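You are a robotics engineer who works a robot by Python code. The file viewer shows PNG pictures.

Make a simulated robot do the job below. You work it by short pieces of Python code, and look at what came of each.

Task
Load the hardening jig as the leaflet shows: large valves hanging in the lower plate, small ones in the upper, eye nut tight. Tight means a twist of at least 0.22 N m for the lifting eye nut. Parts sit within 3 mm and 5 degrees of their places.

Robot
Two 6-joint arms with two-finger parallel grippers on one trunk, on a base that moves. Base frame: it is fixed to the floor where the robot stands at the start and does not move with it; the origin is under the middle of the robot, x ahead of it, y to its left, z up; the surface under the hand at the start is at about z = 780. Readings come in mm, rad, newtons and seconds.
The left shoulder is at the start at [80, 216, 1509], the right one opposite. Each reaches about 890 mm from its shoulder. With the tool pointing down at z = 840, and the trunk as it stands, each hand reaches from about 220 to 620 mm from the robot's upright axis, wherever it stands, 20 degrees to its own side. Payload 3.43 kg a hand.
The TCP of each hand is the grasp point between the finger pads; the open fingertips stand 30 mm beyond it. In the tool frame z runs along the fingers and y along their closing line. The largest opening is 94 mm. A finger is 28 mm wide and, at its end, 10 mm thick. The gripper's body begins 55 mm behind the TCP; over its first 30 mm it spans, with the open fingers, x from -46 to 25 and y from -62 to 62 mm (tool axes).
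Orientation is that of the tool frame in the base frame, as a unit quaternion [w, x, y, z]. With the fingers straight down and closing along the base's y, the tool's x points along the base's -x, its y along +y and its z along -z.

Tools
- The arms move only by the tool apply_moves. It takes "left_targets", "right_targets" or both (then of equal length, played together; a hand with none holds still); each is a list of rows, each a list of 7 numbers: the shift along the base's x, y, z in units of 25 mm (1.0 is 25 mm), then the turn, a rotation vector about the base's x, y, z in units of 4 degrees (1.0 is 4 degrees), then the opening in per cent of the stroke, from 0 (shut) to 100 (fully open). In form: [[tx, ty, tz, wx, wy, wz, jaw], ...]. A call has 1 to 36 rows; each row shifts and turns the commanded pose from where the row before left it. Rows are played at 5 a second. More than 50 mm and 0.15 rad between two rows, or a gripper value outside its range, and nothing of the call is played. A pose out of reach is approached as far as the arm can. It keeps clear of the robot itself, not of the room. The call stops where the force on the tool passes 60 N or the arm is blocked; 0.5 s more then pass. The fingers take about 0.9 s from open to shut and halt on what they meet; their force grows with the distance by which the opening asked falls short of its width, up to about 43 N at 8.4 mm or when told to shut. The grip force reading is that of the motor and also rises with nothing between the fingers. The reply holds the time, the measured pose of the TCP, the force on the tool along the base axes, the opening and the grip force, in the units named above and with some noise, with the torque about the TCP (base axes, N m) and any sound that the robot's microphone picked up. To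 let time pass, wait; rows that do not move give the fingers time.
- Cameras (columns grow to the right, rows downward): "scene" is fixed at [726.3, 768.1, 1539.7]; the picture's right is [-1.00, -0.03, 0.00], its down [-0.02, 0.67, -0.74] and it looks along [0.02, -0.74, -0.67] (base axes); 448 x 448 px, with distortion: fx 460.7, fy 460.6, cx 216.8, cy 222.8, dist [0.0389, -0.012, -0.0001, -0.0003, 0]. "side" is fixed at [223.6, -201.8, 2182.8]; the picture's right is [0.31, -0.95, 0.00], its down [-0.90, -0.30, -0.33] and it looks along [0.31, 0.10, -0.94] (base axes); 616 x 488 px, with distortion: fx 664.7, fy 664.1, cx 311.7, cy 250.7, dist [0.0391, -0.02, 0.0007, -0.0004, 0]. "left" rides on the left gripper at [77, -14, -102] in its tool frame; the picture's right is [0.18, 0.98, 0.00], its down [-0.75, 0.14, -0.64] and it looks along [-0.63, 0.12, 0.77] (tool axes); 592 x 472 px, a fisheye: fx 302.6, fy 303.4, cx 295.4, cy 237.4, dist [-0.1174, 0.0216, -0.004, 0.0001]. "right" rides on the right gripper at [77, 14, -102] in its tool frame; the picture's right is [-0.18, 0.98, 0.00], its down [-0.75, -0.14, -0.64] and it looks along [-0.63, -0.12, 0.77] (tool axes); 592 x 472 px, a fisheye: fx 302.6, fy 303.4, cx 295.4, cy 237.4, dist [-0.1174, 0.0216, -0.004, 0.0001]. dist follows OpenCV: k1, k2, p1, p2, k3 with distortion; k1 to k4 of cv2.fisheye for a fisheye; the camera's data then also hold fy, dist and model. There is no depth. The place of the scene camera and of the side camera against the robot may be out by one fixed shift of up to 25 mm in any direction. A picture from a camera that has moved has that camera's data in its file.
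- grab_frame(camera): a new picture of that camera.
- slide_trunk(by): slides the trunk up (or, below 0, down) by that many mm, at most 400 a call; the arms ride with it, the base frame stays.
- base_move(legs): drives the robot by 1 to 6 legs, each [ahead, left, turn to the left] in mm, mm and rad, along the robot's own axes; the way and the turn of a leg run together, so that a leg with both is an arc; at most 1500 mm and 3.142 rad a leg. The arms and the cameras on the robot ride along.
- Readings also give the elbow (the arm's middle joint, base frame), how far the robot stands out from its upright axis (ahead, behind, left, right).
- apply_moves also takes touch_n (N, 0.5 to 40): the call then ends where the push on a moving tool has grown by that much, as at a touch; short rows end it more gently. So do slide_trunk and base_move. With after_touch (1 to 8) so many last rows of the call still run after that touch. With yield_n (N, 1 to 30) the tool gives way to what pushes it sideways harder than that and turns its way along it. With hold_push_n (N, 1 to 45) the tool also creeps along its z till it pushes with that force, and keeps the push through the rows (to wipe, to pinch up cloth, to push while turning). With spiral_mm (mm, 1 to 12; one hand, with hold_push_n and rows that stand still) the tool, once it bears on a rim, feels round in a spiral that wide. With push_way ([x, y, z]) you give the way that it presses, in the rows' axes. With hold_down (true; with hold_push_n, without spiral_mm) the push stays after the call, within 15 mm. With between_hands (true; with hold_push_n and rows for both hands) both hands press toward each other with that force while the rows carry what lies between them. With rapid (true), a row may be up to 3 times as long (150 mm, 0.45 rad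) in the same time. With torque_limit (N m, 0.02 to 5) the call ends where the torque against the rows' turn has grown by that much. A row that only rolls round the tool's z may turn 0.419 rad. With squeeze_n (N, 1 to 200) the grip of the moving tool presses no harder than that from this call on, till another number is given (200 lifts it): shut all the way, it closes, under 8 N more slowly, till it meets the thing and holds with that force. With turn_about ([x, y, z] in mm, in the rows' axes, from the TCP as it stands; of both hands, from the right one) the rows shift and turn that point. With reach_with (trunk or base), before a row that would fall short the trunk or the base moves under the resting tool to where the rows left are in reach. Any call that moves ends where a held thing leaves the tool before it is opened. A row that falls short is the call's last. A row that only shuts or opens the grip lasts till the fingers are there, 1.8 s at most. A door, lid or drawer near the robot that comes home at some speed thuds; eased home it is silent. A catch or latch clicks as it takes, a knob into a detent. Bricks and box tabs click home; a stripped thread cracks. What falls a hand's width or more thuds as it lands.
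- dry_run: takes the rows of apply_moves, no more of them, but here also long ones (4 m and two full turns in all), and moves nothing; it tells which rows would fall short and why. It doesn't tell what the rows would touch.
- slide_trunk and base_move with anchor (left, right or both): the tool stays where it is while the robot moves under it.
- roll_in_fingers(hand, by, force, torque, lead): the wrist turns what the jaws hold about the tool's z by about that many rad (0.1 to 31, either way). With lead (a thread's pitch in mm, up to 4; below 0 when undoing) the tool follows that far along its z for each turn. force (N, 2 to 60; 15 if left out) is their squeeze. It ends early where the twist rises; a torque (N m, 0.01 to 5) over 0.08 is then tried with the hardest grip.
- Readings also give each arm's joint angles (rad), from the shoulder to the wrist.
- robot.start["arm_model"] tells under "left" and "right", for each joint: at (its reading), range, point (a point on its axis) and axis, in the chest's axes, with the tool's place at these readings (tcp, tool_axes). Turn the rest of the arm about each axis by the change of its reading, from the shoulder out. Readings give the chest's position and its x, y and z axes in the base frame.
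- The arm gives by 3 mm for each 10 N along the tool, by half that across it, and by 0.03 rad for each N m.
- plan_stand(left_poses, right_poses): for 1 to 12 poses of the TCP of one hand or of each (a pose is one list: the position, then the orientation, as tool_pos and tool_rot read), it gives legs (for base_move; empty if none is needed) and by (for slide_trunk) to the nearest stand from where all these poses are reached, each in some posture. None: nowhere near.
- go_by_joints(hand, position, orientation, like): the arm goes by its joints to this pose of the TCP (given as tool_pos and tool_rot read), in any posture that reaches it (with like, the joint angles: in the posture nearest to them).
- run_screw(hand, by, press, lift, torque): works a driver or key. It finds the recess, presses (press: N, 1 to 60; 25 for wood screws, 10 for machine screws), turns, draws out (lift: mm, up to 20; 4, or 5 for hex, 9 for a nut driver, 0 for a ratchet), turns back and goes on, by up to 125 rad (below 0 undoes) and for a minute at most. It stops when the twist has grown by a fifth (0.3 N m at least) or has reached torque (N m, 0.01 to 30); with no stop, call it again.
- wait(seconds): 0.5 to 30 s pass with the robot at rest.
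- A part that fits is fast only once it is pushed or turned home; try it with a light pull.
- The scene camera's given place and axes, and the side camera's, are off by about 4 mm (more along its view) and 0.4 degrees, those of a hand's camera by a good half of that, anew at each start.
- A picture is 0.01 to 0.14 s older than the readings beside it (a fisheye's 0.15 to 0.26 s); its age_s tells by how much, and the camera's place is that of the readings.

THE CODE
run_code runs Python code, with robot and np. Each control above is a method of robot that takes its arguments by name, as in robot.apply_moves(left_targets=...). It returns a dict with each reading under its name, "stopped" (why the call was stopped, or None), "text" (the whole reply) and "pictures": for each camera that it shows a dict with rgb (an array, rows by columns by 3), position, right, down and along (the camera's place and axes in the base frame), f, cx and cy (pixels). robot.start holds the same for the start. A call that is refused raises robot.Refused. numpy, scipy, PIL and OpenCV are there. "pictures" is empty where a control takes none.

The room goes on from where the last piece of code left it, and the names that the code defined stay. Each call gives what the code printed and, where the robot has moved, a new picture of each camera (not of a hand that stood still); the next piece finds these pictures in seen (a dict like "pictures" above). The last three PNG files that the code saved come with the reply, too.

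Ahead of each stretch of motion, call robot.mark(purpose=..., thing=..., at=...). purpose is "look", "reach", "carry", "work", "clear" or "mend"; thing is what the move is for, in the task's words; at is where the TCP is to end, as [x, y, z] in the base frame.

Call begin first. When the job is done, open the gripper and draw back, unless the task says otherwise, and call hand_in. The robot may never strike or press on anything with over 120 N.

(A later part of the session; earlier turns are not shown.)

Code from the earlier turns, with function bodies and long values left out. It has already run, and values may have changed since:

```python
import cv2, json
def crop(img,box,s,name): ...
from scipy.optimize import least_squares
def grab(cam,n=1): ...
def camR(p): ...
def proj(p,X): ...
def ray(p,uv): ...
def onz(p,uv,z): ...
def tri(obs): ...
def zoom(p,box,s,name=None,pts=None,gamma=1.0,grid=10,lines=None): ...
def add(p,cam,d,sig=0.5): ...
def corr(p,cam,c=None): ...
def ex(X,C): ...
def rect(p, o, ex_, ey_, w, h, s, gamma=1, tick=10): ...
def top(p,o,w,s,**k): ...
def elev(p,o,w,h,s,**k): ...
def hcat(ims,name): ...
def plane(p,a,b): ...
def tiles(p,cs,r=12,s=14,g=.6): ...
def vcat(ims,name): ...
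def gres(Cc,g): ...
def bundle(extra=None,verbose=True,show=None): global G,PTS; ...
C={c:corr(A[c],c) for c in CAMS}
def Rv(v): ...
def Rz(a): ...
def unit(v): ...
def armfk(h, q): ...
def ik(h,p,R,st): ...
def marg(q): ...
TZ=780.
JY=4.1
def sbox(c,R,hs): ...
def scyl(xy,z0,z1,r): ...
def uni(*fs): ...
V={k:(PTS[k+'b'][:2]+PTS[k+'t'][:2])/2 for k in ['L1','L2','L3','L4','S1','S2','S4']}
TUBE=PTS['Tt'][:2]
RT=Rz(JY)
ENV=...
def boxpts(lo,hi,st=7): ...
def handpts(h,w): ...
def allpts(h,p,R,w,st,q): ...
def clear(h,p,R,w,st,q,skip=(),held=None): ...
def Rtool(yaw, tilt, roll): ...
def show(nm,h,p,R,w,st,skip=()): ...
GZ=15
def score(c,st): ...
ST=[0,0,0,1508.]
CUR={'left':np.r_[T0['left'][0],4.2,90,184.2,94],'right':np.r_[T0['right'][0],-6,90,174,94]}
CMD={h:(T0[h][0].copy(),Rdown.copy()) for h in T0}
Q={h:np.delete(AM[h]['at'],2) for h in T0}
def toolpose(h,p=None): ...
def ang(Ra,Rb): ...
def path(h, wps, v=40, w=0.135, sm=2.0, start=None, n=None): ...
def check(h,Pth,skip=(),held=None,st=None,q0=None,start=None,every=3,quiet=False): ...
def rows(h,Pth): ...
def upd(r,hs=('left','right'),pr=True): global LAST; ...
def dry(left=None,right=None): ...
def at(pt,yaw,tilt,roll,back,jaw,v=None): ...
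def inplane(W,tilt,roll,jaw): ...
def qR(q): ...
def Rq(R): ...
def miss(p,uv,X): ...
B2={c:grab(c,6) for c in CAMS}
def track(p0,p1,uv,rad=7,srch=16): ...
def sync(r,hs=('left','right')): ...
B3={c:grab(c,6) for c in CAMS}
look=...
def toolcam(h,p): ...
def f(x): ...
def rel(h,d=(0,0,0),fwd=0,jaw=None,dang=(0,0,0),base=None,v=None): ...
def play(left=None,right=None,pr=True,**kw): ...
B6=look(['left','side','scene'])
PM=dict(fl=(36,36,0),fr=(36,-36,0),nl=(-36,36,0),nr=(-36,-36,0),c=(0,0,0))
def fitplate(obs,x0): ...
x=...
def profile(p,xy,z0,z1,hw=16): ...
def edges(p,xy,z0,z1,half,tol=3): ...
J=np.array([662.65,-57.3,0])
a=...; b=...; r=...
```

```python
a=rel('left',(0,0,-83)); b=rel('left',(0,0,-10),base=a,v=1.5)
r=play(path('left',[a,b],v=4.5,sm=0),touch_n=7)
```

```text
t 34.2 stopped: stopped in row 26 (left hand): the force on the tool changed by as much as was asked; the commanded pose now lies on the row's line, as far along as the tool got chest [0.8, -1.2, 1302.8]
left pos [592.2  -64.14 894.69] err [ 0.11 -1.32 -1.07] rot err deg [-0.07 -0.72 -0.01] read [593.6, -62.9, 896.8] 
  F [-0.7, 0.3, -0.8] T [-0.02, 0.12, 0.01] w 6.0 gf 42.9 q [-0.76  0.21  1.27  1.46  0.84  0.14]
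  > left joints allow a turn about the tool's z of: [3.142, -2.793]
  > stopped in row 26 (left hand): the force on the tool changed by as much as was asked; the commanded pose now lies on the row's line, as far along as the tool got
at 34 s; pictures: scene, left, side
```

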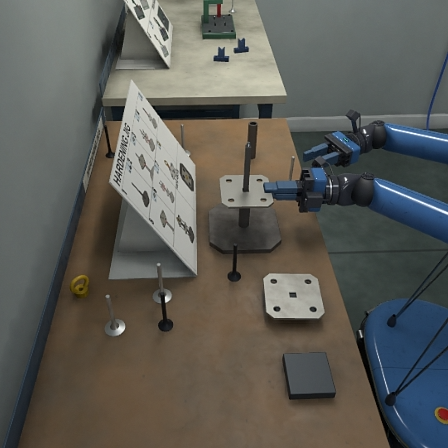

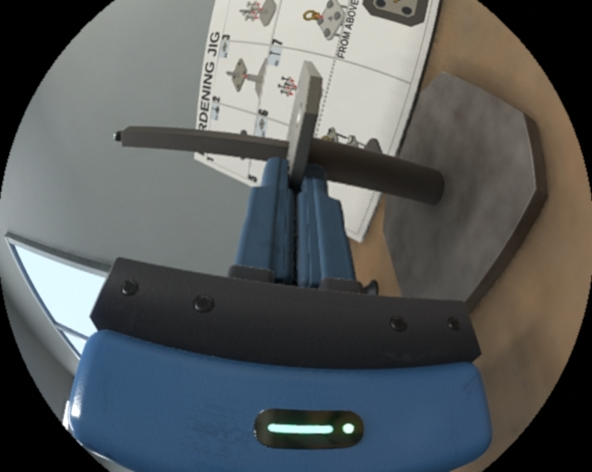

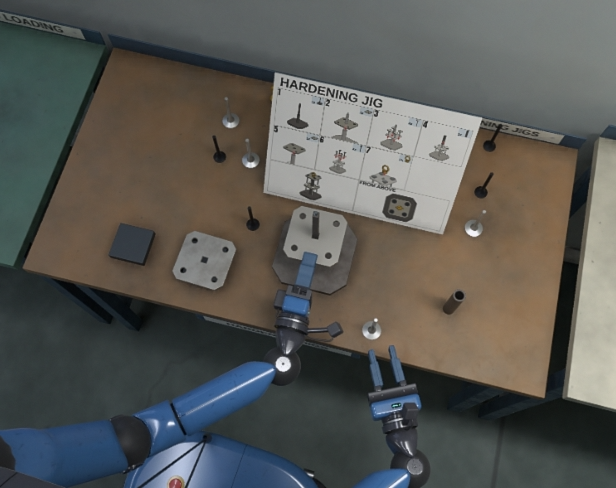

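```python
ENV['B']=sbox(J+[0,0,896.5],RT,(58,58,3))
H={k:J+RT@np.array(v) for k,v in PM.items()}
TILT=4;GH=48
def pick(k,y,gh=None,jaw=30): return at(np.r_[V[k],TZ+(gh or GH)],y,TILT,0,GZ,jaw)
def place(k,y,z): return at(H[k]+[0,0,z],y,-TILT,180,GZ,46)
jb=[('L1','left',pick('L1',-45),('L1','L2')),('L2','left',pick('L2',-18),('L2',)),('fl','left',place('fl',-50,922),('B',)),('nl','left',place('nl',-66,922),('B',)),
 ('A','left',at(PTS['Ac']-[0,0,2],1.3,0,90,71,14),('A',)),('Apre','left',at(PTS['Ac']-[0,0,2],1.3,0,90,100,14),()),('pl2','left',at(J+[0,0,1040],JY,0,90,71,6),()),('pl2b','left',at(J+[0,0,1014],JY,0,90,100,30),()),
 ('L3','right',pick('L3',24),('L3',)),('nr','right',place('nr',65,922),('B','L4')),('tube','right',at(np.r_[TUBE,855],-5,0,0,15,50),('tube','L4')),('tubepre','right',at(np.r_[TUBE,855],-5,0,0,55,50),('tube','L4')),('tubeup','right',at(J+[0,0,1115],70,0,0,15,24),('tube','L4'))]
for st in [(200,40,0,1303),(215,55,0,1303),(200,70,0,1303)]:
    print(st)
    for nm,h,x,sk in jb:
        x=np.array(x); R=Rtool(*x[3:6]); qs=[q for q in ik(h,x[:3],R,st) if marg(q)>0]
        if not qs: print(nm,'none'); continue
        t=robot.plan_stand(**{h+'_poses':[[*map(float,x[:3]-[st[0],st[1],0]),*Rq(R)]]})['text'].replace('\n',' ')
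        print(' ',nm,[q.round(2).tolist() for q in qs],armfk(h,qs[0])['E'].round(),clear(h,x[:3],R,x[6],st,qs[0],sk)[:3],t)
```

```text
(200, 40, 0, 1303)
L1 none
  L2 [[-0.08, 0.02, 1.35, 2.06, -0.26, 1.05], [-0.08, 0.02, 1.35, -1.08, 0.26, -2.09]] [ 125.  212. -361.] [(-5, 'A', 'ball'), (7, 'table', 'box'), (11, 'rA', 'fore')] legs: [] by: -100.0
  fl [[-0.37, -0.16, 1.75, 1.69, -0.51, -1.67], [-0.37, -0.16, 1.75, -1.45, 0.51, 1.47]] [  58.  224. -363.] [(9, 'post', 'fing'), (17, 'jig', 'fing'), (18, 'S2', 'body')] legs: [] by: 0.0
  nl [[-0.3, -0.24, 1.82, 1.66, -0.85, -1.63], [-0.3, -0.24, 1.82, -1.48, 0.85, 1.51]] [  31.  231. -361.] [(10, 'A', 'cam'), (23, 'post', 'fing'), (25, 'jig', 'fing')] legs: [] by: 0.0
  A [[-1.46, -0.59, 1.68, -1.61, -1.49, -2.67], [-1.46, -0.59, 1.68, 1.53, 1.49, 0.47]] [  60.  384. -322.] [(2, 'table', 'fing'), (5, 'rA', 'fing'), (116, 'rB', 'fing')] legs: [[-75.0, 0.0, 0.0]] by: 0.0
  Apre [[-1.76, -0.58, 1.68, -1.48, -1.76, -2.66], [-1.76, -0.58, 1.68, 1.67, 1.76, 0.48]] [ 111.  381. -323.] [(2, 'table', 'fing'), (12, 'A', 'fing'), (34, 'rA', 'fing')] legs: [[-75.0, 0.0, 0.0]] by: 0.0
  pl2 [[-1.26, 0.02, 1.98, -1.47, -1.35, 2.7], [-1.26, 0.02, 1.98, 1.67, 1.35, -0.44]] [  94.  172. -361.] [(33, 'post', 'fing'), (114, 'B', 'body'), (138, 'jig', 'fing')] legs: [[-75.0, -75.0, 0.0]] by: 0.0
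  pl2b [[-1.34, -0.01, 1.93, -1.52, -1.42, 2.79], [-1.34, -0.01, 1.93, 1.63, 1.42, -0.35]] [  87.  184. -363.] [(62, 'post', 'fing'), (90, 'B', 'fing'), (113, 'jig', 'fing')] legs: [[-75.0, -75.0, 0.0]] by: 0.0
  L3 [[0.69, 0.39, 0.85, 1.66, -1.11, 1.23], [0.69, 0.39, 0.85, -1.48, 1.11, -1.91]] [ 212. -325. -321.] [(7, 'table', 'box'), (20, 'tube', 'fore'), (34, 'leaf', 'fing')] legs: [] by: -200.0
  nr [[0.43, -0.2, 1.78, 1.64, -1.57, -1.56], [0.43, -0.2, 1.78, -1.5, 1.57, 1.58]] [  48. -201. -362.] [(26, 'post', 'fing'), (27, 'table', 'cam'), (28, 'jig', 'fing')] legs: [] by: -100.0
  tube [[0.91, -0.33, 1.72, 1.74, -0.84, 1.33], [0.91, -0.33, 1.72, -1.41, 0.84, -1.81]] [  29. -150. -355.] [(29, 'table', 'box'), (153, 'leaf', 'fing'), (174, 'L3', 'fing')] legs: [[0.0, 75.0, 0.0]] by: 0.0
  tubepre [[1.06, -0.4, 1.77, 1.71, -0.98, 1.33], [1.06, -0.4, 1.77, -1.44, 0.98, -1.81]] [  28. -124. -348.] [(29, 'table', 'box'), (178, 'jig', 'body'), (190, 'leaf', 'fing')] legs: [[0.0, 75.0, 0.0]] by: 0.0
  tubeup [[0.28, 0.04, 2.22, 1.53, -1.52, 2.26], [0.28, 0.04, 2.22, -1.61, 1.52, -0.88]] [ 129. -230. -360.] [(75, 'post', 'fing'), (139, 'table', 'fore'), (166, 'B', 'fore')] legs: [] by: 0.0
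(215, 55, 0, 1303)
  L1 [[0.26, 0.52, 0.63, 1.73, -1.06, 1.13], [0.26, 0.52, 0.63, -1.41, 1.06, -2.02]] [ 284.  270. -296.] [(7, 'table', 'box'), (24, 'S1', 'body'), (68, 'rB', 'fore')] legs: [] by: -200.0
  L2 [[-0.13, -0.02, 1.39, 2.15, -0.22, 0.96], [-0.13, -0.02, 1.39, -0.99, 0.22, -2.18]] [ 111.  211. -363.] [(-5, 'A', 'ball'), (7, 'table', 'box'), (12, 'rA', 'fore')] legs: [] by: -100.0
  fl [[-0.44, -0.19, 1.77, 1.71, -0.44, -1.69], [-0.44, -0.19, 1.77, -1.43, 0.44, 1.45]] [  52.  229. -363.] [(9, 'post', 'fing'), (17, 'jig', 'fing'), (18, 'S2', 'body')] legs: [] by: 0.0
  nl [[-0.37, -0.27, 1.84, 1.67, -0.78, -1.64], [-0.37, -0.27, 1.84, -1.47, 0.78, 1.5]] [  24.  237. -359.] [(10, 'A', 'cam'), (23, 'post', 'fing'), (25, 'jig', 'fing')] legs: [] by: 0.0
  A [[-1.61, -0.55, 1.67, -1.54, -1.62, -2.69], [-1.61, -0.55, 1.67, 1.6, 1.62, 0.45]] [  85.  374. -328.] [(2, 'table', 'fing'), (5, 'rA', 'fing'), (116, 'rB', 'fing')] legs: [[-75.0, 0.0, 0.0]] by: 0.0
  Apre [[-1.86, -0.54, 1.67, -1.43, -1.85, -2.68], [-1.86, -0.54, 1.67, 1.71, 1.85, 0.46]] [ 124.  364. -330.] [(2, 'table', 'fing'), (12, 'A', 'fing'), (34, 'rA', 'fing')] legs: [[-75.0, -75.0, 0.0]] by: 0.0
  pl2 [[-1.31, 0.05, 1.94, -1.49, -1.4, 2.71], [-1.31, 0.05, 1.94, 1.65, 1.4, -0.43]] [  94.  162. -360.] [(33, 'post', 'fing'), (114, 'B', 'body'), (138, 'jig', 'fing')] legs: [[-75.0, -75.0, 0.0]] by: 0.0
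  pl2b [[-1.39, 0.02, 1.9, -1.53, -1.47, 2.8], [-1.39, 0.02, 1.9, 1.61, 1.47, -0.35]] [  88.  172. -361.] [(62, 'post', 'fing'), (90, 'B', 'fing'), (113, 'jig', 'fing')] legs: [[-150.0, -75.0, 0.0]] by: 0.0
  L3 [[0.74, 0.38, 0.86, 1.64, -1.15, 1.24], [0.74, 0.38, 0.86, -1.5, 1.15, -1.9]] [ 206. -330. -322.] [(7, 'table', 'box'), (17, 'tube', 'fore'), (34, 'leaf', 'fing')] legs: [] by: -200.0
  nr [[0.51, -0.22, 1.79, 1.64, -1.64, -1.56], [0.51, -0.22, 1.79, -1.5, 1.64, 1.58]] [  44. -196. -362.] [(26, 'post', 'fing'), (27, 'table', 'cam'), (28, 'jig', 'fing')] legs: [] by: 0.0
  tube [[1.0, -0.32, 1.71, 1.71, -0.93, 1.35], [1.0, -0.32, 1.71, -1.44, 0.93, -1.79]] [  37. -149. -355.] [(29, 'table', 'box'), (153, 'leaf', 'fing'), (174, 'L3', 'fing')] legs: [[0.0, 75.0, 0.0]] by: 0.0
  tubepre [[1.16, -0.38, 1.75, 1.68, -1.08, 1.35], [1.16, -0.38, 1.75, -1.47, 1.08, -1.79]] [  40. -124. -350.] [(29, 'table', 'box'), (178, 'jig', 'body'), (190, 'leaf', 'fing')] legs: [[0.0, 75.0, 0.0]] by: 0.0
  tubeup [[0.34, 0.01, 2.25, 1.56, -1.56, 2.26], [0.34, 0.01, 2.25, -1.58, 1.56, -0.88]] [ 119. -230. -362.] [(75, 'post', 'fing'), (134, 'table', 'fore'), (161, 'B', 'fore')] legs: [] by: 0.0
(200, 70, 0, 1303)
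  L1 [[0.22, 0.59, 0.49, 1.79, -1.04, 1.05], [0.22, 0.59, 0.49, -1.35, 1.04, -2.09]] [ 308.  267. -279.] [(7, 'table', 'box'), (24, 'S1', 'body'), (77, 'rB', 'fore')] legs: [] by: -300.0
  L2 [[-0.17, 0.03, 1.34, 2.29, -0.19, 0.83], [-0.17, 0.03, 1.34, -0.85, 0.19, -2.31]] [ 128.  207. -361.] [(-5, 'A', 'ball'), (7, 'table', 'box'), (12, 'rA', 'fore')] legs: [] by: -100.0
  fl [[-0.46, -0.13, 1.72, 1.71, -0.42, -1.69], [-0.46, -0.13, 1.72, -1.43, 0.42, 1.45]] [  70.  220. -364.] [(9, 'post', 'fing'), (17, 'jig', 'fing'), (18, 'S2', 'body')] legs: [] by: 0.0
  nl [[-0.4, -0.21, 1.79, 1.66, -0.75, -1.63], [-0.4, -0.21, 1.79, -1.48, 0.75, 1.51]] [  43.  231. -362.] [(10, 'A', 'cam'), (23, 'post', 'fing'), (25, 'jig', 'fing')] legs: [] by: 0.0
  A [[-1.48, -0.52, 1.66, -1.6, -1.51, -2.71], [-1.48, -0.52, 1.66, 1.54, 1.51, 0.43]] [  67.  362. -333.] [(2, 'table', 'fing'), (5, 'rA', 'fing'), (116, 'rB', 'fing')] legs: [[-75.0, 0.0, 0.0]] by: 0.0
  Apre [[-1.71, -0.51, 1.65, -1.5, -1.72, -2.71], [-1.71, -0.51, 1.65, 1.64, 1.72, 0.44]] [ 100.  360. -334.] [(2, 'table', 'fing'), (12, 'A', 'fing'), (34, 'rA', 'fing')] legs: [[-75.0, -75.0, 0.0]] by: 0.0
  pl2 [[-1.28, 0.1, 1.89, -1.48, -1.37, 2.72], [-1.28, 0.1, 1.89, 1.66, 1.37, -0.42]] [ 100.  146. -357.] [(33, 'post', 'fing'), (114, 'B', 'body'), (138, 'jig', 'fing')] legs: [[-75.0, -75.0, 0.0]] by: 0.0
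  pl2b [[-1.36, 0.07, 1.84, -1.52, -1.44, 2.8], [-1.36, 0.07, 1.84, 1.62, 1.44, -0.34]] [  93.  156. -359.] [(62, 'post', 'fing'), (90, 'B', 'fing'), (113, 'jig', 'fing')] legs: [[-75.0, -150.0, 0.0]] by: 0.0
  L3 [[0.74, 0.48, 0.7, 1.67, -1.16, 1.17], [0.74, 0.48, 0.7, -1.47, 1.16, -1.97]] [ 228. -351. -304.] [(7, 'table', 'box'), (17, 'tube', 'fore'), (34, 'leaf', 'fing')] legs: [] by: -200.0
  nr [[0.53, -0.16, 1.74, 1.64, -1.66, -1.55], [0.53, -0.16, 1.74, -1.5, 1.66, 1.59]] [  61. -205. -363.] [(26, 'post', 'fing'), (27, 'table', 'cam'), (28, 'jig', 'fing')] legs: [] by: 0.0
  tube [[0.98, -0.27, 1.67, 1.7, -0.91, 1.36], [0.98, -0.27, 1.67, -1.44, 0.91, -1.78]] [  47. -166. -359.] [(29, 'table', 'box'), (153, 'leaf', 'fing'), (174, 'L3', 'fing')] legs: [[0.0, 75.0, 0.0]] by: 0.0
  tubepre [[1.12, -0.33, 1.72, 1.68, -1.05, 1.36], [1.12, -0.33, 1.72, -1.47, 1.05, -1.78]] [  45. -143. -355.] [(29, 'table', 'box'), (178, 'jig', 'body'), (190, 'leaf', 'fing')] legs: [[-75.0, 0.0, 0.0]] by: 0.0
  tubeup [[0.37, 0.06, 2.19, 1.58, -1.58, 2.25], [0.37, 0.06, 2.19, -1.56, 1.58, -0.89]] [ 135. -237. -359.] [(75, 'post', 'fing'), (134, 'table', 'fore'), (159, 'B', 'fore')] legs: [] by: 0.0
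at 34 s; pictures: scene, side
```

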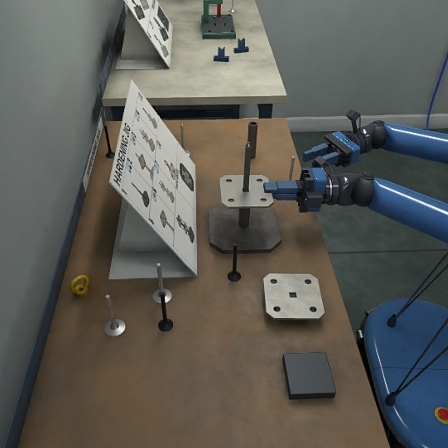

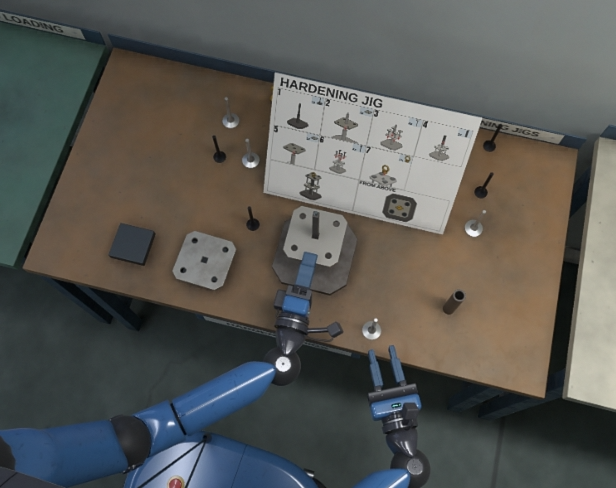

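```python
def reach(h,x,st):
    x=np.array(x[:7],float); x[:3]-=[st[0]-ST[0],st[1]-ST[1],st[3]-ST[3]]
    t=robot.dry_run(**{h+'_targets':rows(h,[x])})['text']; return 'ok' if 'every row' in t else t[t.find('(row'):][:210]
jb2=[j for j in jb if j[0] in('A','Apre','pl2','pl2b')]+[('tube%d'%y,'right',at(np.r_[TUBE,855],y,0,0,50,50),('tube','L4')) for y in(-45,-30,-20,30,45)]+[('L1','left',pick('L1',-40),('L1','L2')),('L2','left',at(np.r_[V['L2'],TZ+54],-18,6,0,15,30),('L2',)),('nl+','left',place('nl',-15,922),('B',))]
for st in [(200,40,0,1303),(180,50,0,1280)]:
    print(st)
    for nm,h,x,sk in jb2:
        x=np.array(x); R=Rtool(*x[3:6]); qs=[q for q in ik(h,x[:3],R,st) if marg(q)>0]
        if not qs: print(nm,'none'); continue
        print(' ',nm,[q.round(2).tolist() for q in qs][0],armfk(h,qs[0])['E'].round(),clear(h,x[:3],R,x[6],st,qs[0],sk)[:3],reach(h,x,st))
```

```text
(200, 40, 0, 1303)
  A [-1.46, -0.59, 1.68, -1.61, -1.49, -2.67] [  60.  384. -322.] [(2, 'table', 'fing'), (5, 'rA', 'fing'), (116, 'rB', 'fing')] (row 1: the arm would meet the robot's body; short by 71.0 mm and 0.0 rad; no clear posture reaches the last pose from here; it does with the base -100.0 mm ahead and 0.0 to the left; it does with the tool turn
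  Apre [-1.76, -0.58, 1.68, -1.48, -1.76, -2.66] [ 111.  381. -323.] [(2, 'table', 'fing'), (12, 'A', 'fing'), (34, 'rA', 'fing')] (row 1: the arm would meet the robot's body; short by 116.0 mm and 0.017 rad; no clear posture reaches the last pose from here; it does with the base -100.0 mm ahead and 0.0 to the left; it does with the tool t
  pl2 [-1.26, 0.02, 1.98, -1.47, -1.35, 2.7] [  94.  172. -361.] [(33, 'post', 'fing'), (114, 'B', 'body'), (138, 'jig', 'fing')] (row 1: the arm would meet the robot's body; short by 120.0 mm and 0.0 rad; no clear posture reaches the last pose from here; it does with the base -71.0 mm ahead and -71.0 to the left; it does with the tool tu
  pl2b [-1.34, -0.01, 1.93, -1.52, -1.42, 2.79] [  87.  184. -363.] [(62, 'post', 'fing'), (90, 'B', 'fing'), (113, 'jig', 'fing')] (row 1: the arm would meet the robot's body; short by 142.0 mm and 0.0 rad; no clear posture reaches the last pose from here; it does with the base -71.0 mm ahead and -71.0 to the left and the trunk moved by 15
  tube-45 [0.09, -0.45, 1.8, -1.83, -0.73, -1.23] [ -45. -205. -342.] [(29, 'table', 'box'), (96, 'jig', 'body'), (122, 'B', 'body')] (row 1: the arm would meet the robot's body; short by 121.0 mm and 1.257 rad; another posture of the arm reaches the last pose; with reach_with the robot looks for a place from which the rows are in reach)
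  tube-30 [0.47, -0.52, 1.84, 0.23, 0.26, 2.92] [ -52. -150. -333.] [(29, 'table', 'box'), (126, 'jig', 'body'), (156, 'B', 'body')] (row 1: the arm would meet the robot's body; short by 132.0 mm and 0.977 rad; no clear posture reaches the last pose from here; it does with the base -71.0 mm ahead and 71.0 to the left; it does with the tool t
  tube-20 [0.75, -0.5, 1.83, 2.09, -0.46, 1.0] [ -23. -120. -336.] [(29, 'table', 'box'), (149, 'jig', 'body'), (175, 'leaf', 'fing')] (row 1: the arm would meet the robot's body; short by 139.0 mm and 0.82 rad; the last pose is in reach with the trunk moved by 200.0 mm; with reach_with the robot looks for a place from which the rows are in re
  tube30 [1.17, 0.01, 1.4, 1.55, -1.7, 1.41] [  96. -255. -362.] [(29, 'table', 'box'), (190, 'L3', 'fing'), (192, 'leaf', 'fing')] ok
  tube45 [1.13, 0.21, 1.15, 1.5, -1.91, 1.35] [ 127. -317. -347.] [(29, 'table', 'box'), (180, 'L3', 'fing'), (183, 'leaf', 'fing')] ok
  L1 [0.26, 0.53, 0.61, 1.78, -0.99, 1.1] [ 288.  271. -293.] [(7, 'table', 'box'), (18, 'S1', 'body'), (64, 'rB', 'fore')] (row 1: joint 4 at its end (1 is at the shoulder); short by 170.0 mm and 0.942 rad; another posture of the arm reaches the last pose; with reach_with the robot looks for a place from which the rows are in reach
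  L2 [-0.08, 0.01, 1.41, 1.76, -0.23, 1.36] [ 121.  212. -362.] [(9, 'A', 'ball'), (16, 'table', 'box'), (23, 'rA', 'fore')] (row 1: joint 4 at its end (1 is at the shoulder); short by 38.0 mm and 0.279 rad; another posture of the arm reaches the last pose; with reach_with the robot looks for a place from which the rows are in reach)
  nl+ [-1.03, -0.26, 1.83, -1.67, -0.77, 1.64] [  50.  266. -359.] [(22, 'post', 'fing'), (25, 'jig', 'fing'), (27, 'table', 'cam')] ok
(180, 50, 0, 1280)
  A [-1.29, -0.59, 1.77, -1.67, -1.33, -2.74] [  32.  378. -322.] [(2, 'table', 'fing'), (5, 'rA', 'fing'), (116, 'rB', 'fing')] (row 1: the arm would meet the robot's body; short by 44.0 mm and 0.0 rad; no clear posture reaches the last pose from here; it does with the base -71.0 mm ahead and 71.0 to the left; it does with the tool turn
  Apre [-1.55, -0.6, 1.77, -1.57, -1.57, -2.75] [  76.  388. -321.] [(2, 'table', 'fing'), (12, 'A', 'fing'), (34, 'rA', 'fing')] (row 1: the arm would meet the robot's body; short by 90.0 mm and 0.0 rad; no clear posture reaches the last pose from here; it does with the base -100.0 mm ahead and 0.0 to the left; it does with the tool turn
  pl2 [-1.21, 0.09, 1.98, -1.43, -1.32, 2.63] [ 103.  152. -358.] [(33, 'post', 'fing'), (114, 'B', 'body'), (138, 'jig', 'fing')] (row 1: the arm would meet the robot's body; short by 112.0 mm and 0.0 rad; no clear posture reaches the last pose from here; it does with the base -100.0 mm ahead and 0.0 to the left; it does with the tool tur
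  pl2b [-1.29, 0.04, 1.94, -1.49, -1.38, 2.72] [  94.  165. -360.] [(62, 'post', 'fing'), (90, 'B', 'fing'), (113, 'jig', 'fing')] (row 1: the arm would meet the robot's body; short by 133.0 mm and 0.0 rad; no clear posture reaches the last pose from here; it does with the base -71.0 mm ahead and -71.0 to the left; with reach_with the robo
  tube-45 [0.13, -0.42, 1.85, -1.74, -0.67, -1.36] [ -32. -201. -346.] [(29, 'table', 'box'), (96, 'jig', 'body'), (122, 'B', 'body')] (row 1: the arm would meet the robot's body; short by 123.0 mm and 1.257 rad; another posture of the arm reaches the last pose; with reach_with the robot looks for a place from which the rows are in reach)
  tube-30 [0.47, -0.48, 1.89, -2.78, -0.17, -0.35] [ -40. -155. -339.] [(29, 'table', 'box'), (126, 'jig', 'body'), (156, 'B', 'body')] (row 1: the arm would meet the robot's body; short by 133.0 mm and 0.977 rad; no clear posture reaches the last pose from here; it does with the base -71.0 mm ahead and 71.0 to the left; it does with the tool t
  tube-20 [0.71, -0.46, 1.88, 1.94, -0.39, 1.17] [ -17. -132. -341.] [(29, 'table', 'box'), (149, 'jig', 'body'), (175, 'leaf', 'fing')] (row 1: the arm would meet the robot's body; short by 140.0 mm and 0.82 rad; the last pose is in reach with the trunk moved by 200.0 mm; with reach_with the robot looks for a place from which the rows are in re
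  tube30 [1.13, 0.05, 1.43, 1.56, -1.66, 1.48] [ 103. -265. -360.] [(29, 'table', 'box'), (190, 'L3', 'fing'), (192, 'leaf', 'fing')] ok
  tube45 [1.1, 0.24, 1.18, 1.52, -1.88, 1.42] [ 136. -326. -342.] [(29, 'table', 'box'), (180, 'L3', 'fing'), (183, 'leaf', 'fing')] ok
  L1 [0.23, 0.56, 0.65, 1.76, -0.95, 1.17] [ 297.  266. -288.] [(7, 'table', 'box'), (18, 'S1', 'body'), (55, 'rB', 'fore')] (row 1: joint 4 at its end (1 is at the shoulder); short by 167.0 mm and 0.942 rad; another posture of the arm reaches the last pose; with reach_with the robot looks for a place from which the rows are in reach
  L2 [-0.11, 0.06, 1.43, 1.46, -0.21, 1.66] [ 137.  209. -359.] [(9, 'A', 'ball'), (16, 'table', 'box'), (22, 'rA', 'fore')] (row 1: joint 4 at its end (1 is at the shoulder); short by 36.0 mm and 0.297 rad; another posture of the arm reaches the last pose; with reach_with the robot looks for a place from which the rows are in reach)
  nl+ [-0.99, -0.22, 1.87, -1.59, -0.73, 1.53] [  57.  250. -362.] [(22, 'post', 'fing'), (25, 'jig', 'fing'), (27, 'table', 'cam')] ok
at 34 s; pictures: scene, side
```

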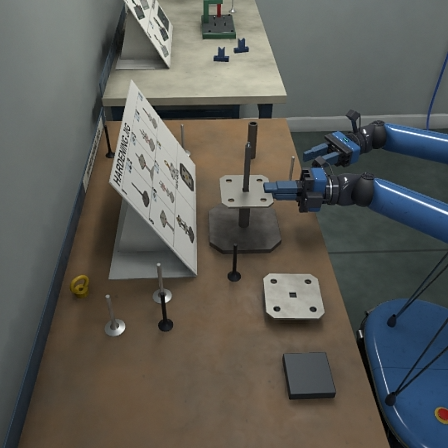

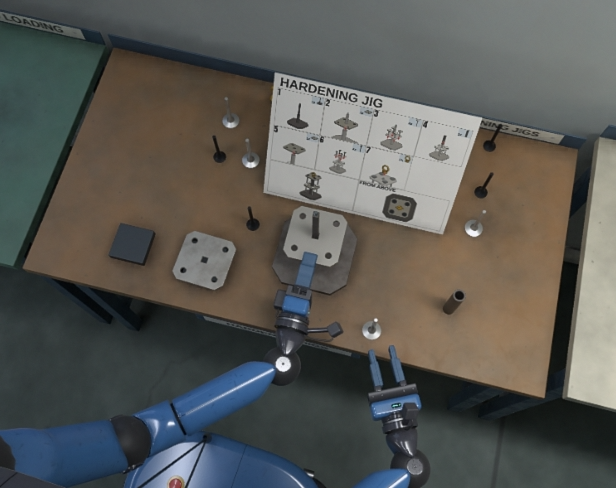

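```python
def toypr(p,R,ref,jaw):
    z=R[:,2]; yaw=np.degrees(np.arctan2(z[1],z[0])); tilt=-np.degrees(np.arcsin(z[2])); M=Rtool(yaw,tilt,0).T@R; roll=np.degrees(np.arctan2(M[1,0],M[0,0]))
    roll+=360*np.round((ref[5]-roll)/360); return np.r_[p,yaw,tilt,roll,jaw]
def nearq(h,x,q0,st=None):
    qs=ik(h,np.array(x[:3]),Rtool(*x[3:6]),st or ST); return min(qs,key=lambda s:np.abs(s-q0).sum())
def jwps(h,xa,qa,xb,qb,n=10,st=None):
    st=st or ST; out=[];ref=xa
    for t in np.linspace(0,1,n+1)[1:]:
        f=armfk(h,qa+(qb-qa)*t); Rc=Rv([0,0,st[2]]); ref=toypr(Rc@f['p']+[st[0],st[1],st[3]],Rc@f['R'],ref,xa[6]+(xb[6]-xa[6])*t); out.append(ref)
    return out
ST2=(220,20,0,1303)
gL2=np.array(at(np.r_[V['L2'],TZ+54],-22,6,0,15,30))
show('L2','left',gL2[:3],Rtool(*gL2[3:6]),30,ST2,('L2',))
park=rel('left',(-220,-20,35),-60,base=gL2)
o=rel('left',jaw=24); a=rel('left',fwd=-32,base=o)
qa=nearq('left',a,Q['left']); qb=nearq('left',park,np.array([0,0,1.5,1.6,-.3,1.5])); print(qa,qb)
Pth=path('left',[np.r_[a,14]]+jwps('left',a,qa,park,qb),v=30,start=o)
check('left',Pth,start=o,every=2); dry(Pth)
for t in np.linspace(0,1,6): print(clear('left',park[:3]+t*np.array([220,20,0]),Rtool(*park[3:6]),30,(220*t,20*t,0,1303),qb)[:3])
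```

```text
L2 [823. 164. 836.] [[0.01, -0.03, 1.46, 1.65, -0.4, 1.44], [0.01, -0.03, 1.46, -1.49, 0.4, -1.7]] [(12, 'A', 'ball'), (16, 'table', 'box'), (25, 'S1', 'body')]
[-0.82  0.15  1.36  1.51  0.89  0.09] [ 0.1  -0.2   1.76  1.38 -0.49  1.73]
0 [588 -63 896   4   0  90  24] [-0.77  0.2   1.29  1.49  0.84  0.11]
2 [568 -62 895   4  -1  89  24] [-0.8   0.15  1.35  1.51  0.87  0.11]
4 [581 -32 894   1   0  78  25] [-0.7   0.1   1.42  1.49  0.71  0.3 ]
6 [597   8 891  -4   0  64  26] [-0.56  0.04  1.48  1.48  0.5   0.55]
8 [602  49 889  -8   0  50  27] [-0.41 -0.01  1.54  1.46  0.27  0.82]
10 [597  89 886 -12   2  35  28] [-0.26 -0.07  1.61  1.45  0.05  1.07]
12 [583 123 882 -16   3  22  29] [-0.12 -0.12  1.67  1.4  -0.17  1.36]
14 [561 152 879 -20   5   7  30] [ 0.02 -0.18  1.73  1.39 -0.38  1.6 ]
16 [547 166 877 -22   6   0  30] [ 0.1  -0.2   1.76  1.38 -0.49  1.73]
left 17 rows; joint margin 0.81 max dq 0.17 closest [(2, 'B', 'fing', 5), (27, 'A', 'box', 11), (30, 'jig', 'fing', 0), (33, 'rA', 'box', 12), (34, 'post', 'fing', 0)]
every row is in reach
[(33, 'A', 'box'), (50, 'rA', 'box'), (57, 'table', 'box')]
[(32, 'A', 'box'), (37, 'rA', 'box'), (57, 'table', 'box')]
[(32, 'A', 'box'), (37, 'rA', 'box'), (48, 'S2', 'fing')]
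[(32, 'A', 'box'), (38, 'rA', 'box'), (43, 'S2', 'fing')]
[(35, 'A', 'box'), (43, 'rA', 'box'), (57, 'table', 'box')]
[(32, 'S1', 'fing'), (42, 'L2', 'fing'), (50, 'A', 'box')]
at 34 s; pictures: scene, side
```

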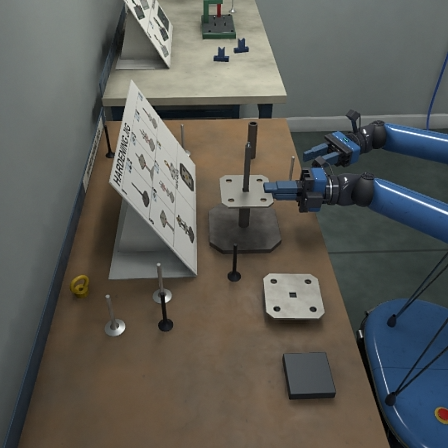

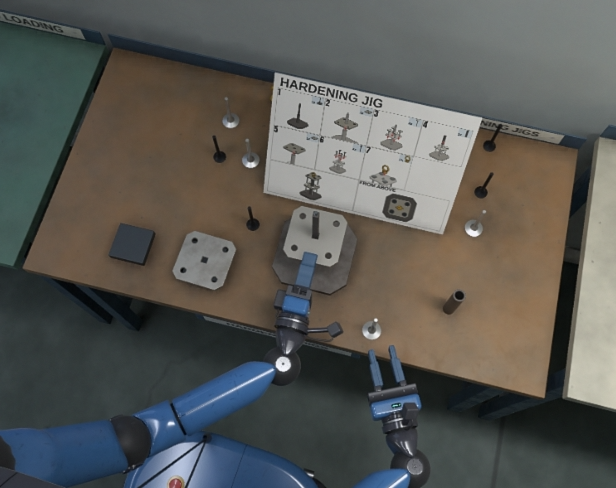

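```python
a=rel('left',fwd=-68,base=o); qa=nearq('left',a,Q['left'])
Pth=path('left',[np.r_[a,18]]+jwps('left',a,qa,park,qb),v=30,start=o)
check('left',Pth[3:],start=Pth[2],quiet=True)
CUR['right'][3:6]=toypr(CMD['right'][0],CMD['right'][1],np.zeros(7),30)[3:6]
gL4=np.array(pick('L4',22,36))
PR=path('right',[rel('right',fwd=-32,base=gL4),np.r_[gL4,10]],v=16)
check('right',PR,quiet=True)
robot.mark(purpose='clear',thing='lower plate',at=park[:3].tolist())
r=play(np.r_[[o],Pth],pr=False); print(r['stopped'],Q['left'])
robot.mark(purpose='reach',thing='large valve',at=gL4[:3].tolist())
r=play(right=PR,pr=False); print(r['stopped'])
B7=look()
hcat([zoom(B7['side'],(275,195,355,275),8,gamma=.7),zoom(B7['scene'],(205,150,285,230),8,gamma=.7)],'a.png')
tp,tR=toolpose('right',B7['right'])
rect(B7['right'],tp+15*tR[:,2],tR[:,1],(0,0,1),70,150,7,gamma=.7).save('b.png')
```

```text
left 16 rows; joint margin 0.81 max dq 0.16 closest [(3, 'B', 'fing', 6), (29, 'A', 'box', 11), (38, 'rA', 'box', 11), (54, 'table', 'box', 12), (58, 'jig', 'fing', 5)]
right 9 rows; joint margin 0.87 max dq 0.1 closest [(10, 'L4', 'fing', 5), (14, 'table', 'box', 8), (69, 'jig', 'fing', 8), (122, 'B', 'fing', 8), (136, 'tube', 'fing', 7)]
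None [ 0.1  -0.2   1.76  1.38 -0.49  1.74]
None
t 42.4 stopped: None chest [0.8, -1.2, 1302.9]
left pos [545.39 163.64 877.62] err [-2.03 -2.7   0.78] rot err deg [-0.21  0.11  0.01] read [548.8, 166.7, 878.0] 
  F [0.3, -0.1, -1.0] T [0.01, -0.02, 0.0] w 29.8 gf 0.0 q [ 0.1  -0.2   1.76  1.38 -0.49  1.74]
right pos [ 521.35 -233.31  818.24] err [-1.35 -0.87  1.19] rot err deg [-0.07  0.27  0.2 ] read [521.4, -233.8, 817.6] 
  F [0.1, -0.5, 0.4] T [0.02, 0.0, 0.02] w 31.0 gf 0.1 q [ 0.36 -0.19  1.53  1.71 -0.75  1.31]
at 42 s; pictures: scene, right, left, side, a.png, b.png
```

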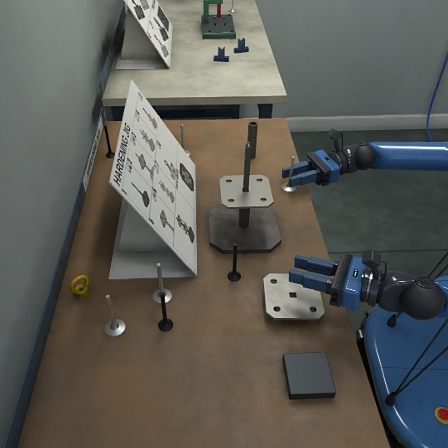

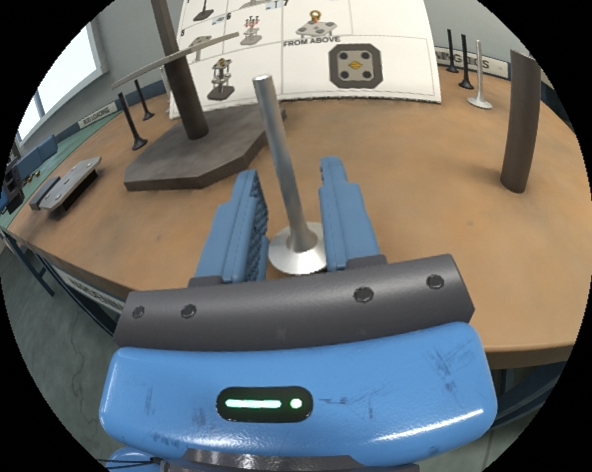

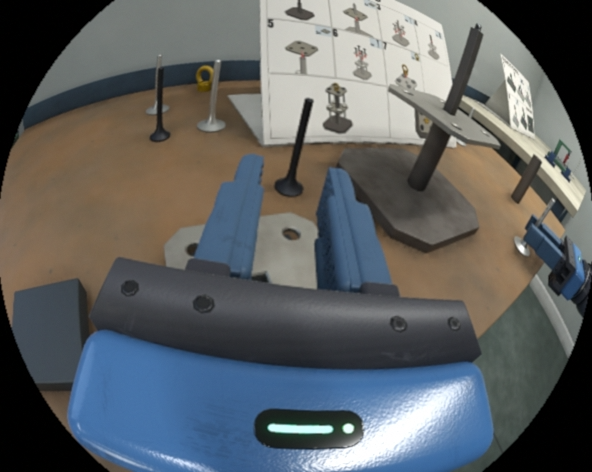

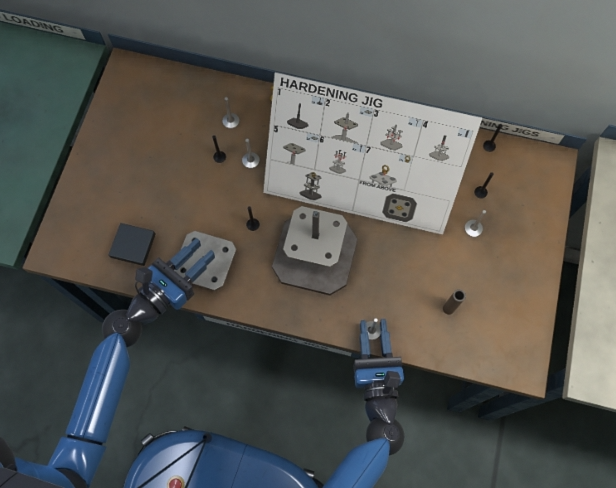

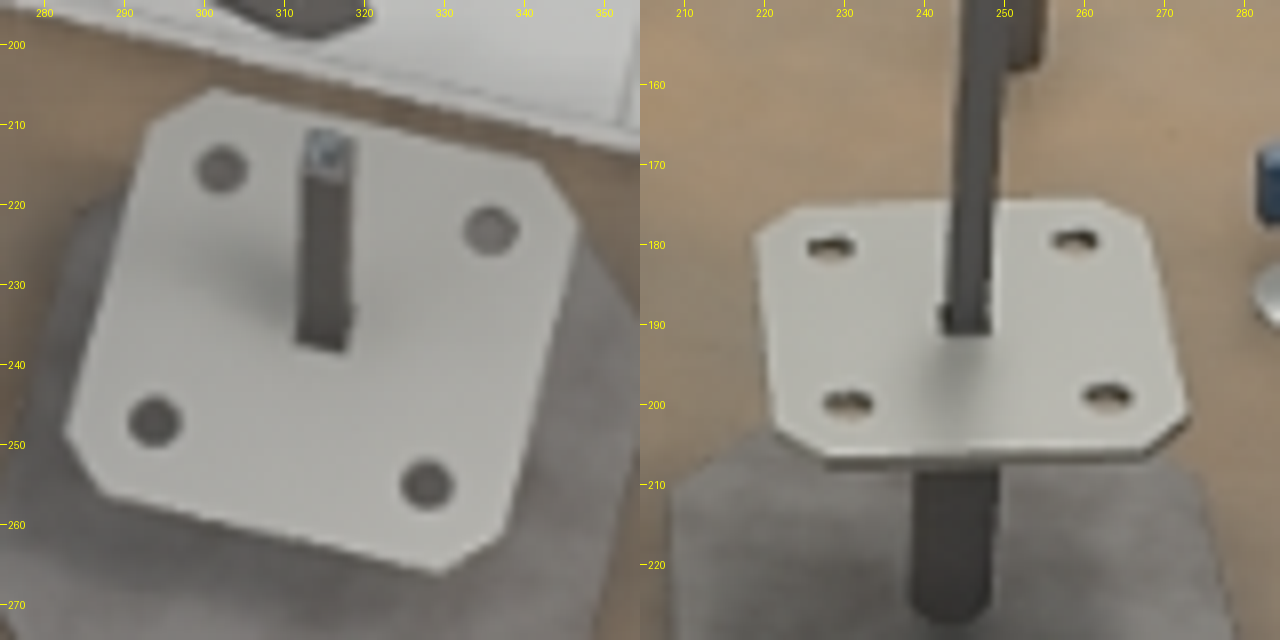

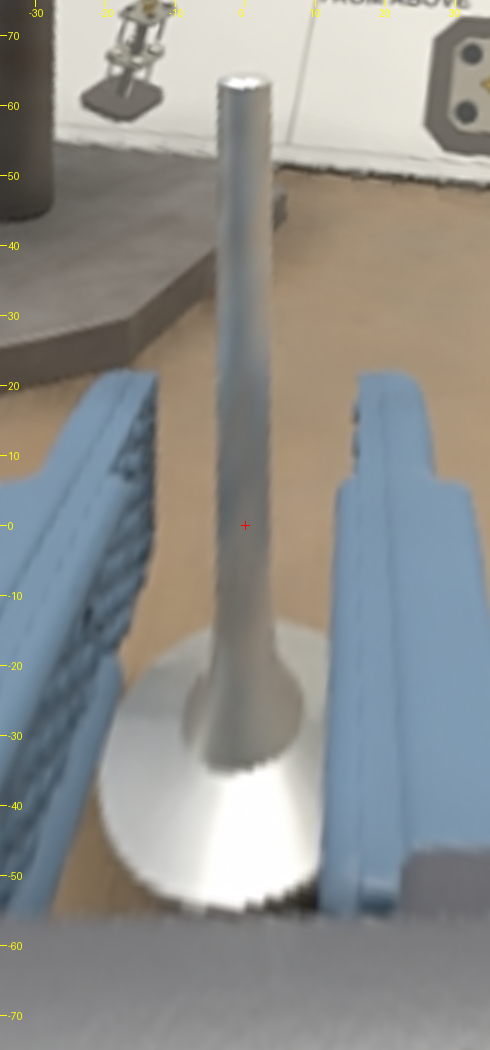

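```python
x=fitplate([(B7['side'],dict(fl=(302.1,215.6),fr=(335.9,223.25),nl=(293.9,247.25),nr=(327.9,255))),(B7['scene'],dict(fr=(228.25,180.75),nr=(258.9,179.9),fl=(230.5,200.1),nl=(262.9,199.1)))],[663,-58,900,0,0,4])
PZ=x[2]; H={k:np.r_[x[:2],0]+Rz(x[5])@np.array(v) for k,v in PM.items()}; print(H)
def heldvalve(gh,tilt,rad):
    th=np.linspace(0,2*np.pi,13)[:-1]; X=[(rad*np.cos(t),rad*np.sin(t),-gh) for t in th]+[(4*np.cos(t),4*np.sin(t),z-gh) for t in th[::3] for z in range(10,101,10)]
    return np.array(X)@Rtool(0,tilt,0)+[0,0,GZ]
hv=heldvalve(36,4,20); del ENV['L4']
tg=np.array(at(H['fr']+[0,0,PZ+64+6],62,-4,-180,GZ,0))
c0=rel('right',jaw=0)
PR=path('right',[rel('right',(0,0,45),base=c0,v=20),[590,-225,950,42,0,-100,0],[655,-165,985,58,-4,-172,0],np.r_[tg,16]],start=c0,sm=3)
check('right',PR[2:],start=PR[1],held=hv,every=4); dry(right=PR)
```

```text
plate [663.03 -57.38 899.58   0.45  -0.02   4.75] rms 0.06974247343908535
{'fl': array([695.93, -18.53,   0.  ]), 'fr': array([701.89, -90.28,   0.  ]), 'nl': array([624.17, -24.49,   0.  ]), 'nr': array([630.13, -96.24,   0.  ]), 'c': array([663.03, -57.38,   0.  ])}
0 [ 523 -232  846   22    4   -1    0] [ 0.35 -0.21  1.64  1.62 -0.74  1.43]
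4 [ 539 -231  883   27    3  -24    0] [ 0.37 -0.16  1.7   1.52 -0.84  1.16]
8 [ 559 -228  909   33    2  -54    0] [ 0.38 -0.07  1.68  1.5  -0.96  0.71]
12 [ 579 -226  936   39    1  -84    0] [ 0.39  0.03  1.65  1.5  -1.07  0.24]
16 [ 602 -214  957   45   -1 -113    0] [ 0.36  0.13  1.57  1.53 -1.15 -0.27]
20 [ 629 -189  971   52   -2 -143    0] [ 0.31  0.24  1.45  1.57 -1.21 -0.82]
24 [ 657 -161  982   58   -4 -171    0] [ 0.25  0.36  1.29  1.61 -1.25 -1.34]
28 [ 689 -113  971   61   -4 -179    0] [ 0.15  0.48  1.07  1.65 -1.22 -1.59]
30 [ 695 -103  969   62   -4 -180    0] [ 0.13  0.51  1.03  1.66 -1.22 -1.64]
right 31 rows; joint margin 0.75 max dq 0.14 closest [(6, 'B', 'held', 30), (19, 'table', 'held', 0), (23, 'post', 'held', 30), (37, 'jig', 'held', 30), (58, 'tube', 'ball', 28)]
every row is in reach
at 42 s; pictures: scene, side
```

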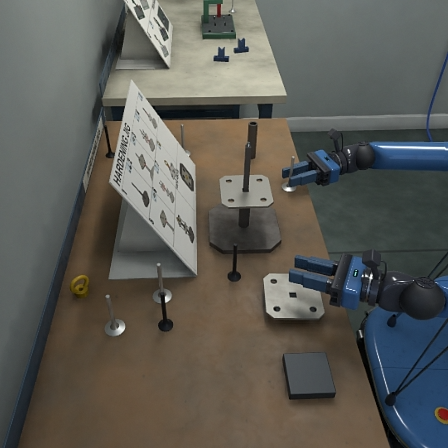

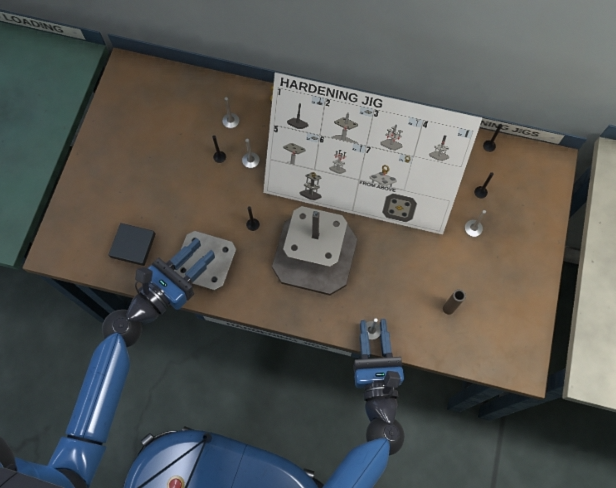

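```python
r=play(right=[c0,c0])
if 4<r['right_grip_width']<11:
    robot.mark(purpose='carry',thing='large valve',at=[695,-103,921])
    r=play(right=PR,pr=False); print(r['stopped'])
    B8=look()
    def holeviews(B,k,z,name='a.png',cams=('right','left','scene','side')):
        hcat([elev(B[c],H[k]+[0,0,z+30],50,130,7,gamma=.7) for c in cams],name)
    holeviews(B8,'fr',PZ)
```

```text
t 43.6 stopped: None chest [0.8, -1.2, 1302.9]
right pos [ 521.45 -233.35  817.91] err [-1.25 -0.9   0.86] rot err deg [-0.09  0.28  0.19] read [521.5, -233.8, 817.3] 
  F [-1.3, 0.0, 0.2] T [-0.01, 0.0, -0.02] w 7.0 gf 43.1 q [ 0.36 -0.19  1.53  1.71 -0.75  1.31]
  > right joints allow a turn about the tool's z of: [1.571, -4.189]
None
t 51.4 stopped: None chest [1.0, -1.2, 1302.9]
left pos [545.58 163.64 877.61] err [-1.84 -2.7   0.77] rot err deg [-0.21  0.11  0.01] read [548.9, 166.7, 877.9] 
  F [0.2, -0.6, 0.5] T [-0.02, 0.0, -0.01] w 29.8 gf 0.1 q [ 0.1  -0.2   1.76  1.38 -0.49  1.74]
right pos [ 694.35 -102.52  965.16] err [-0.51  0.97 -3.38] rot err deg [ 0.15 -0.25 -0.15] read [694.7, -103.4, 967.6] 
  F [-0.3, 0.0, -0.6] T [-0.03, 0.02, -0.01] w 7.0 gf 43.1 q [ 0.13  0.5   1.03  1.66 -1.22 -1.64]
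at 51 s; pictures: scene, right, side, a.png
```

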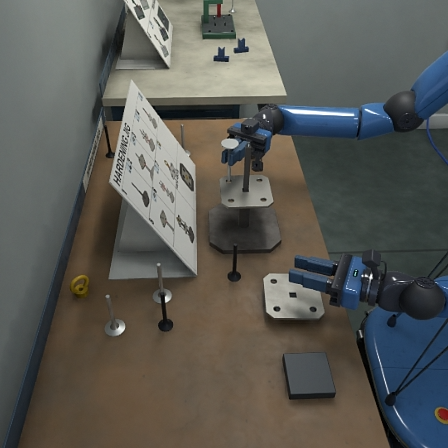

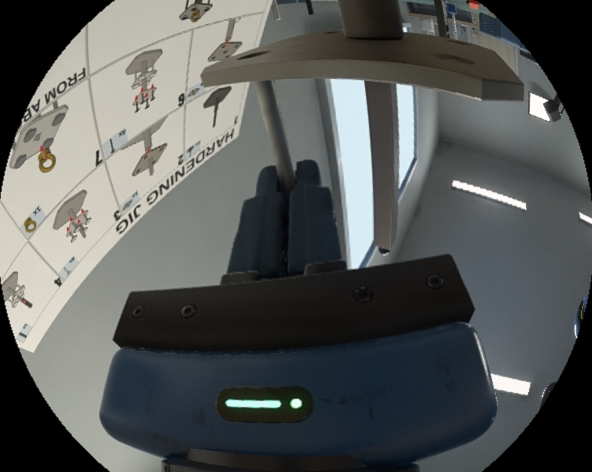

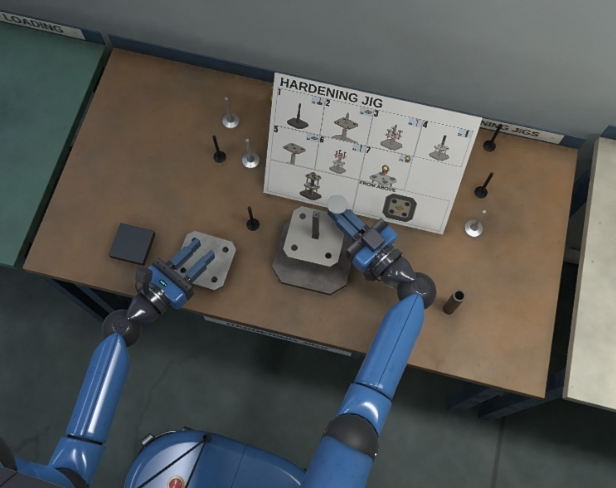

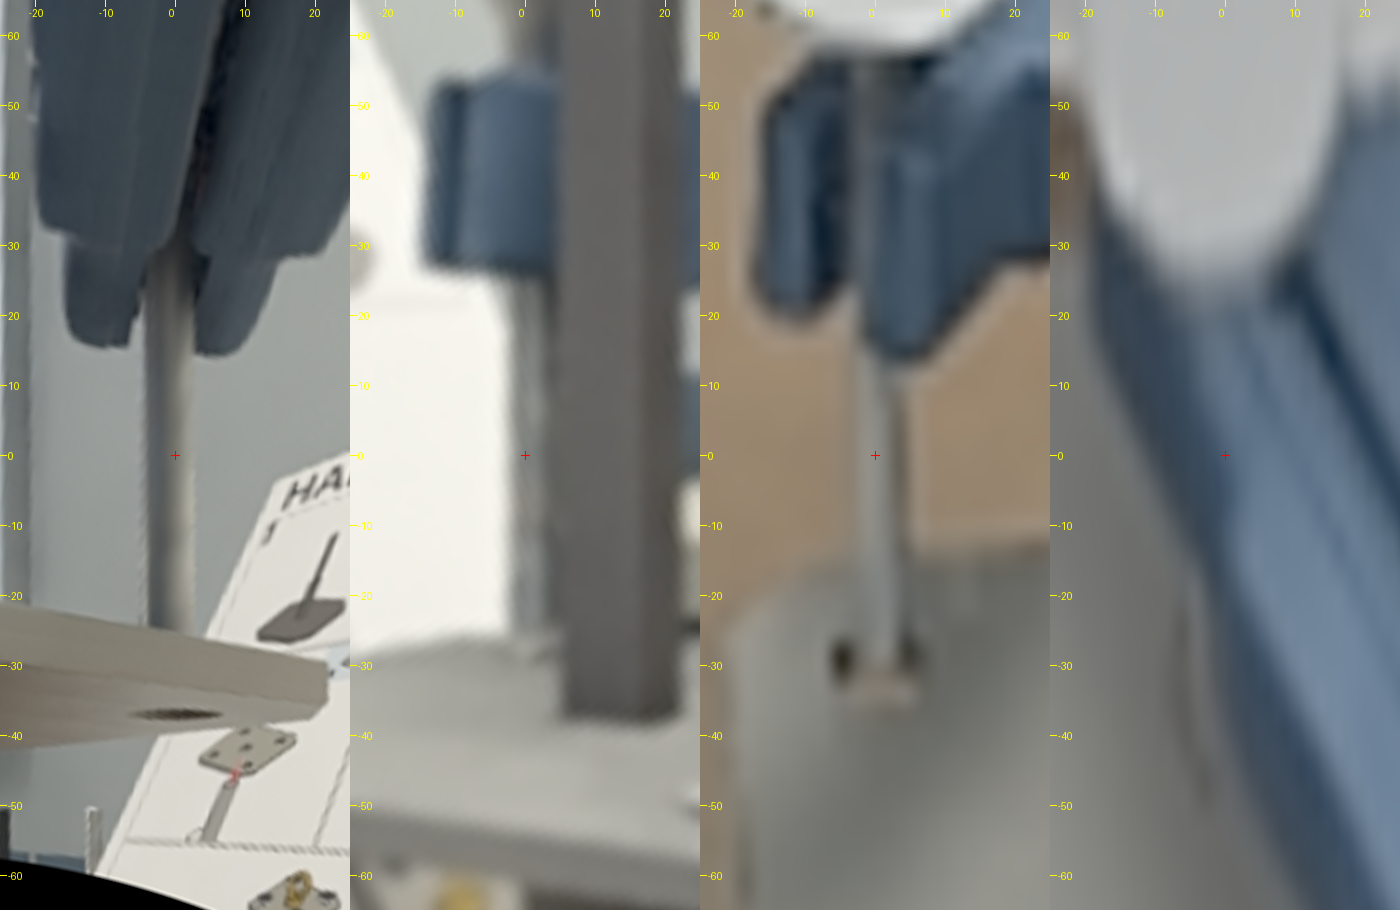

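```python
a=rel('right',(.9,.4,-3)); b=rel('right',(0,0,-45),base=a)
ENV['B']=sbox(H['c']+[0,0,PZ-3],Rz(4.75),(58,58,3))
x=rel('right',jaw=48,base=b); print(clear('right',x[:3],Rtool(*x[3:6]),48,ST,Q['right'])[:5])
r=play(right=path('right',[a,b],v=4.8,sm=0),touch_n=5)
B9=look(['right','side','scene','left'])
holeviews(B9,'fr',PZ-10)
```

```text
[(3, 'B', 'fing'), (8, 'post', 'fing'), (17, 'jig', 'fing'), (26, 'table', 'cam'), (41, 'tube', 'ball')]
t 54.0 stopped: None chest [1.1, -1.3, 1302.9]
right pos [ 695.13 -104.62  917.2 ] err [-0.63 -1.53 -3.33] rot err deg [ 0.08 -0.19 -0.15] read [695.5, -102.5, 919.5] 
  F [-0.4, -0.4, -0.8] T [-0.03, 0.0, 0.0] w 7.0 gf 42.9 q [ 0.13  0.56  0.78  1.73 -1.24 -1.85]
  > right joints allow a turn about the tool's z of: [4.712, -1.047]
t 54.5 stopped: None chest [1.1, -1.2, 1302.9]
right pos [ 694.95 -104.57  917.15] err [-0.81 -1.48 -3.39] rot err deg [ 0.05 -0.18 -0.15] read [695.4, -102.4, 919.4] 
  F [-0.2, -0.4, -0.3] T [-0.02, 0.01, -0.01] w 7.0 gf 42.7 q [ 0.13  0.56  0.78  1.73 -1.24 -1.85]
left pos [545.57 163.64 877.5 ] err [-1.85 -2.7   0.66] rot err deg [-0.21  0.12  0.01] read [549.0, 166.7, 877.9] 
  F [-0.3, -0.6, 0.7] T [-0.03, 0.0, -0.02] w 29.8 gf 0.0 q [ 0.1  -0.2   1.76  1.38 -0.49  1.74]
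at 54 s; pictures: scene, right, side, a.png
```

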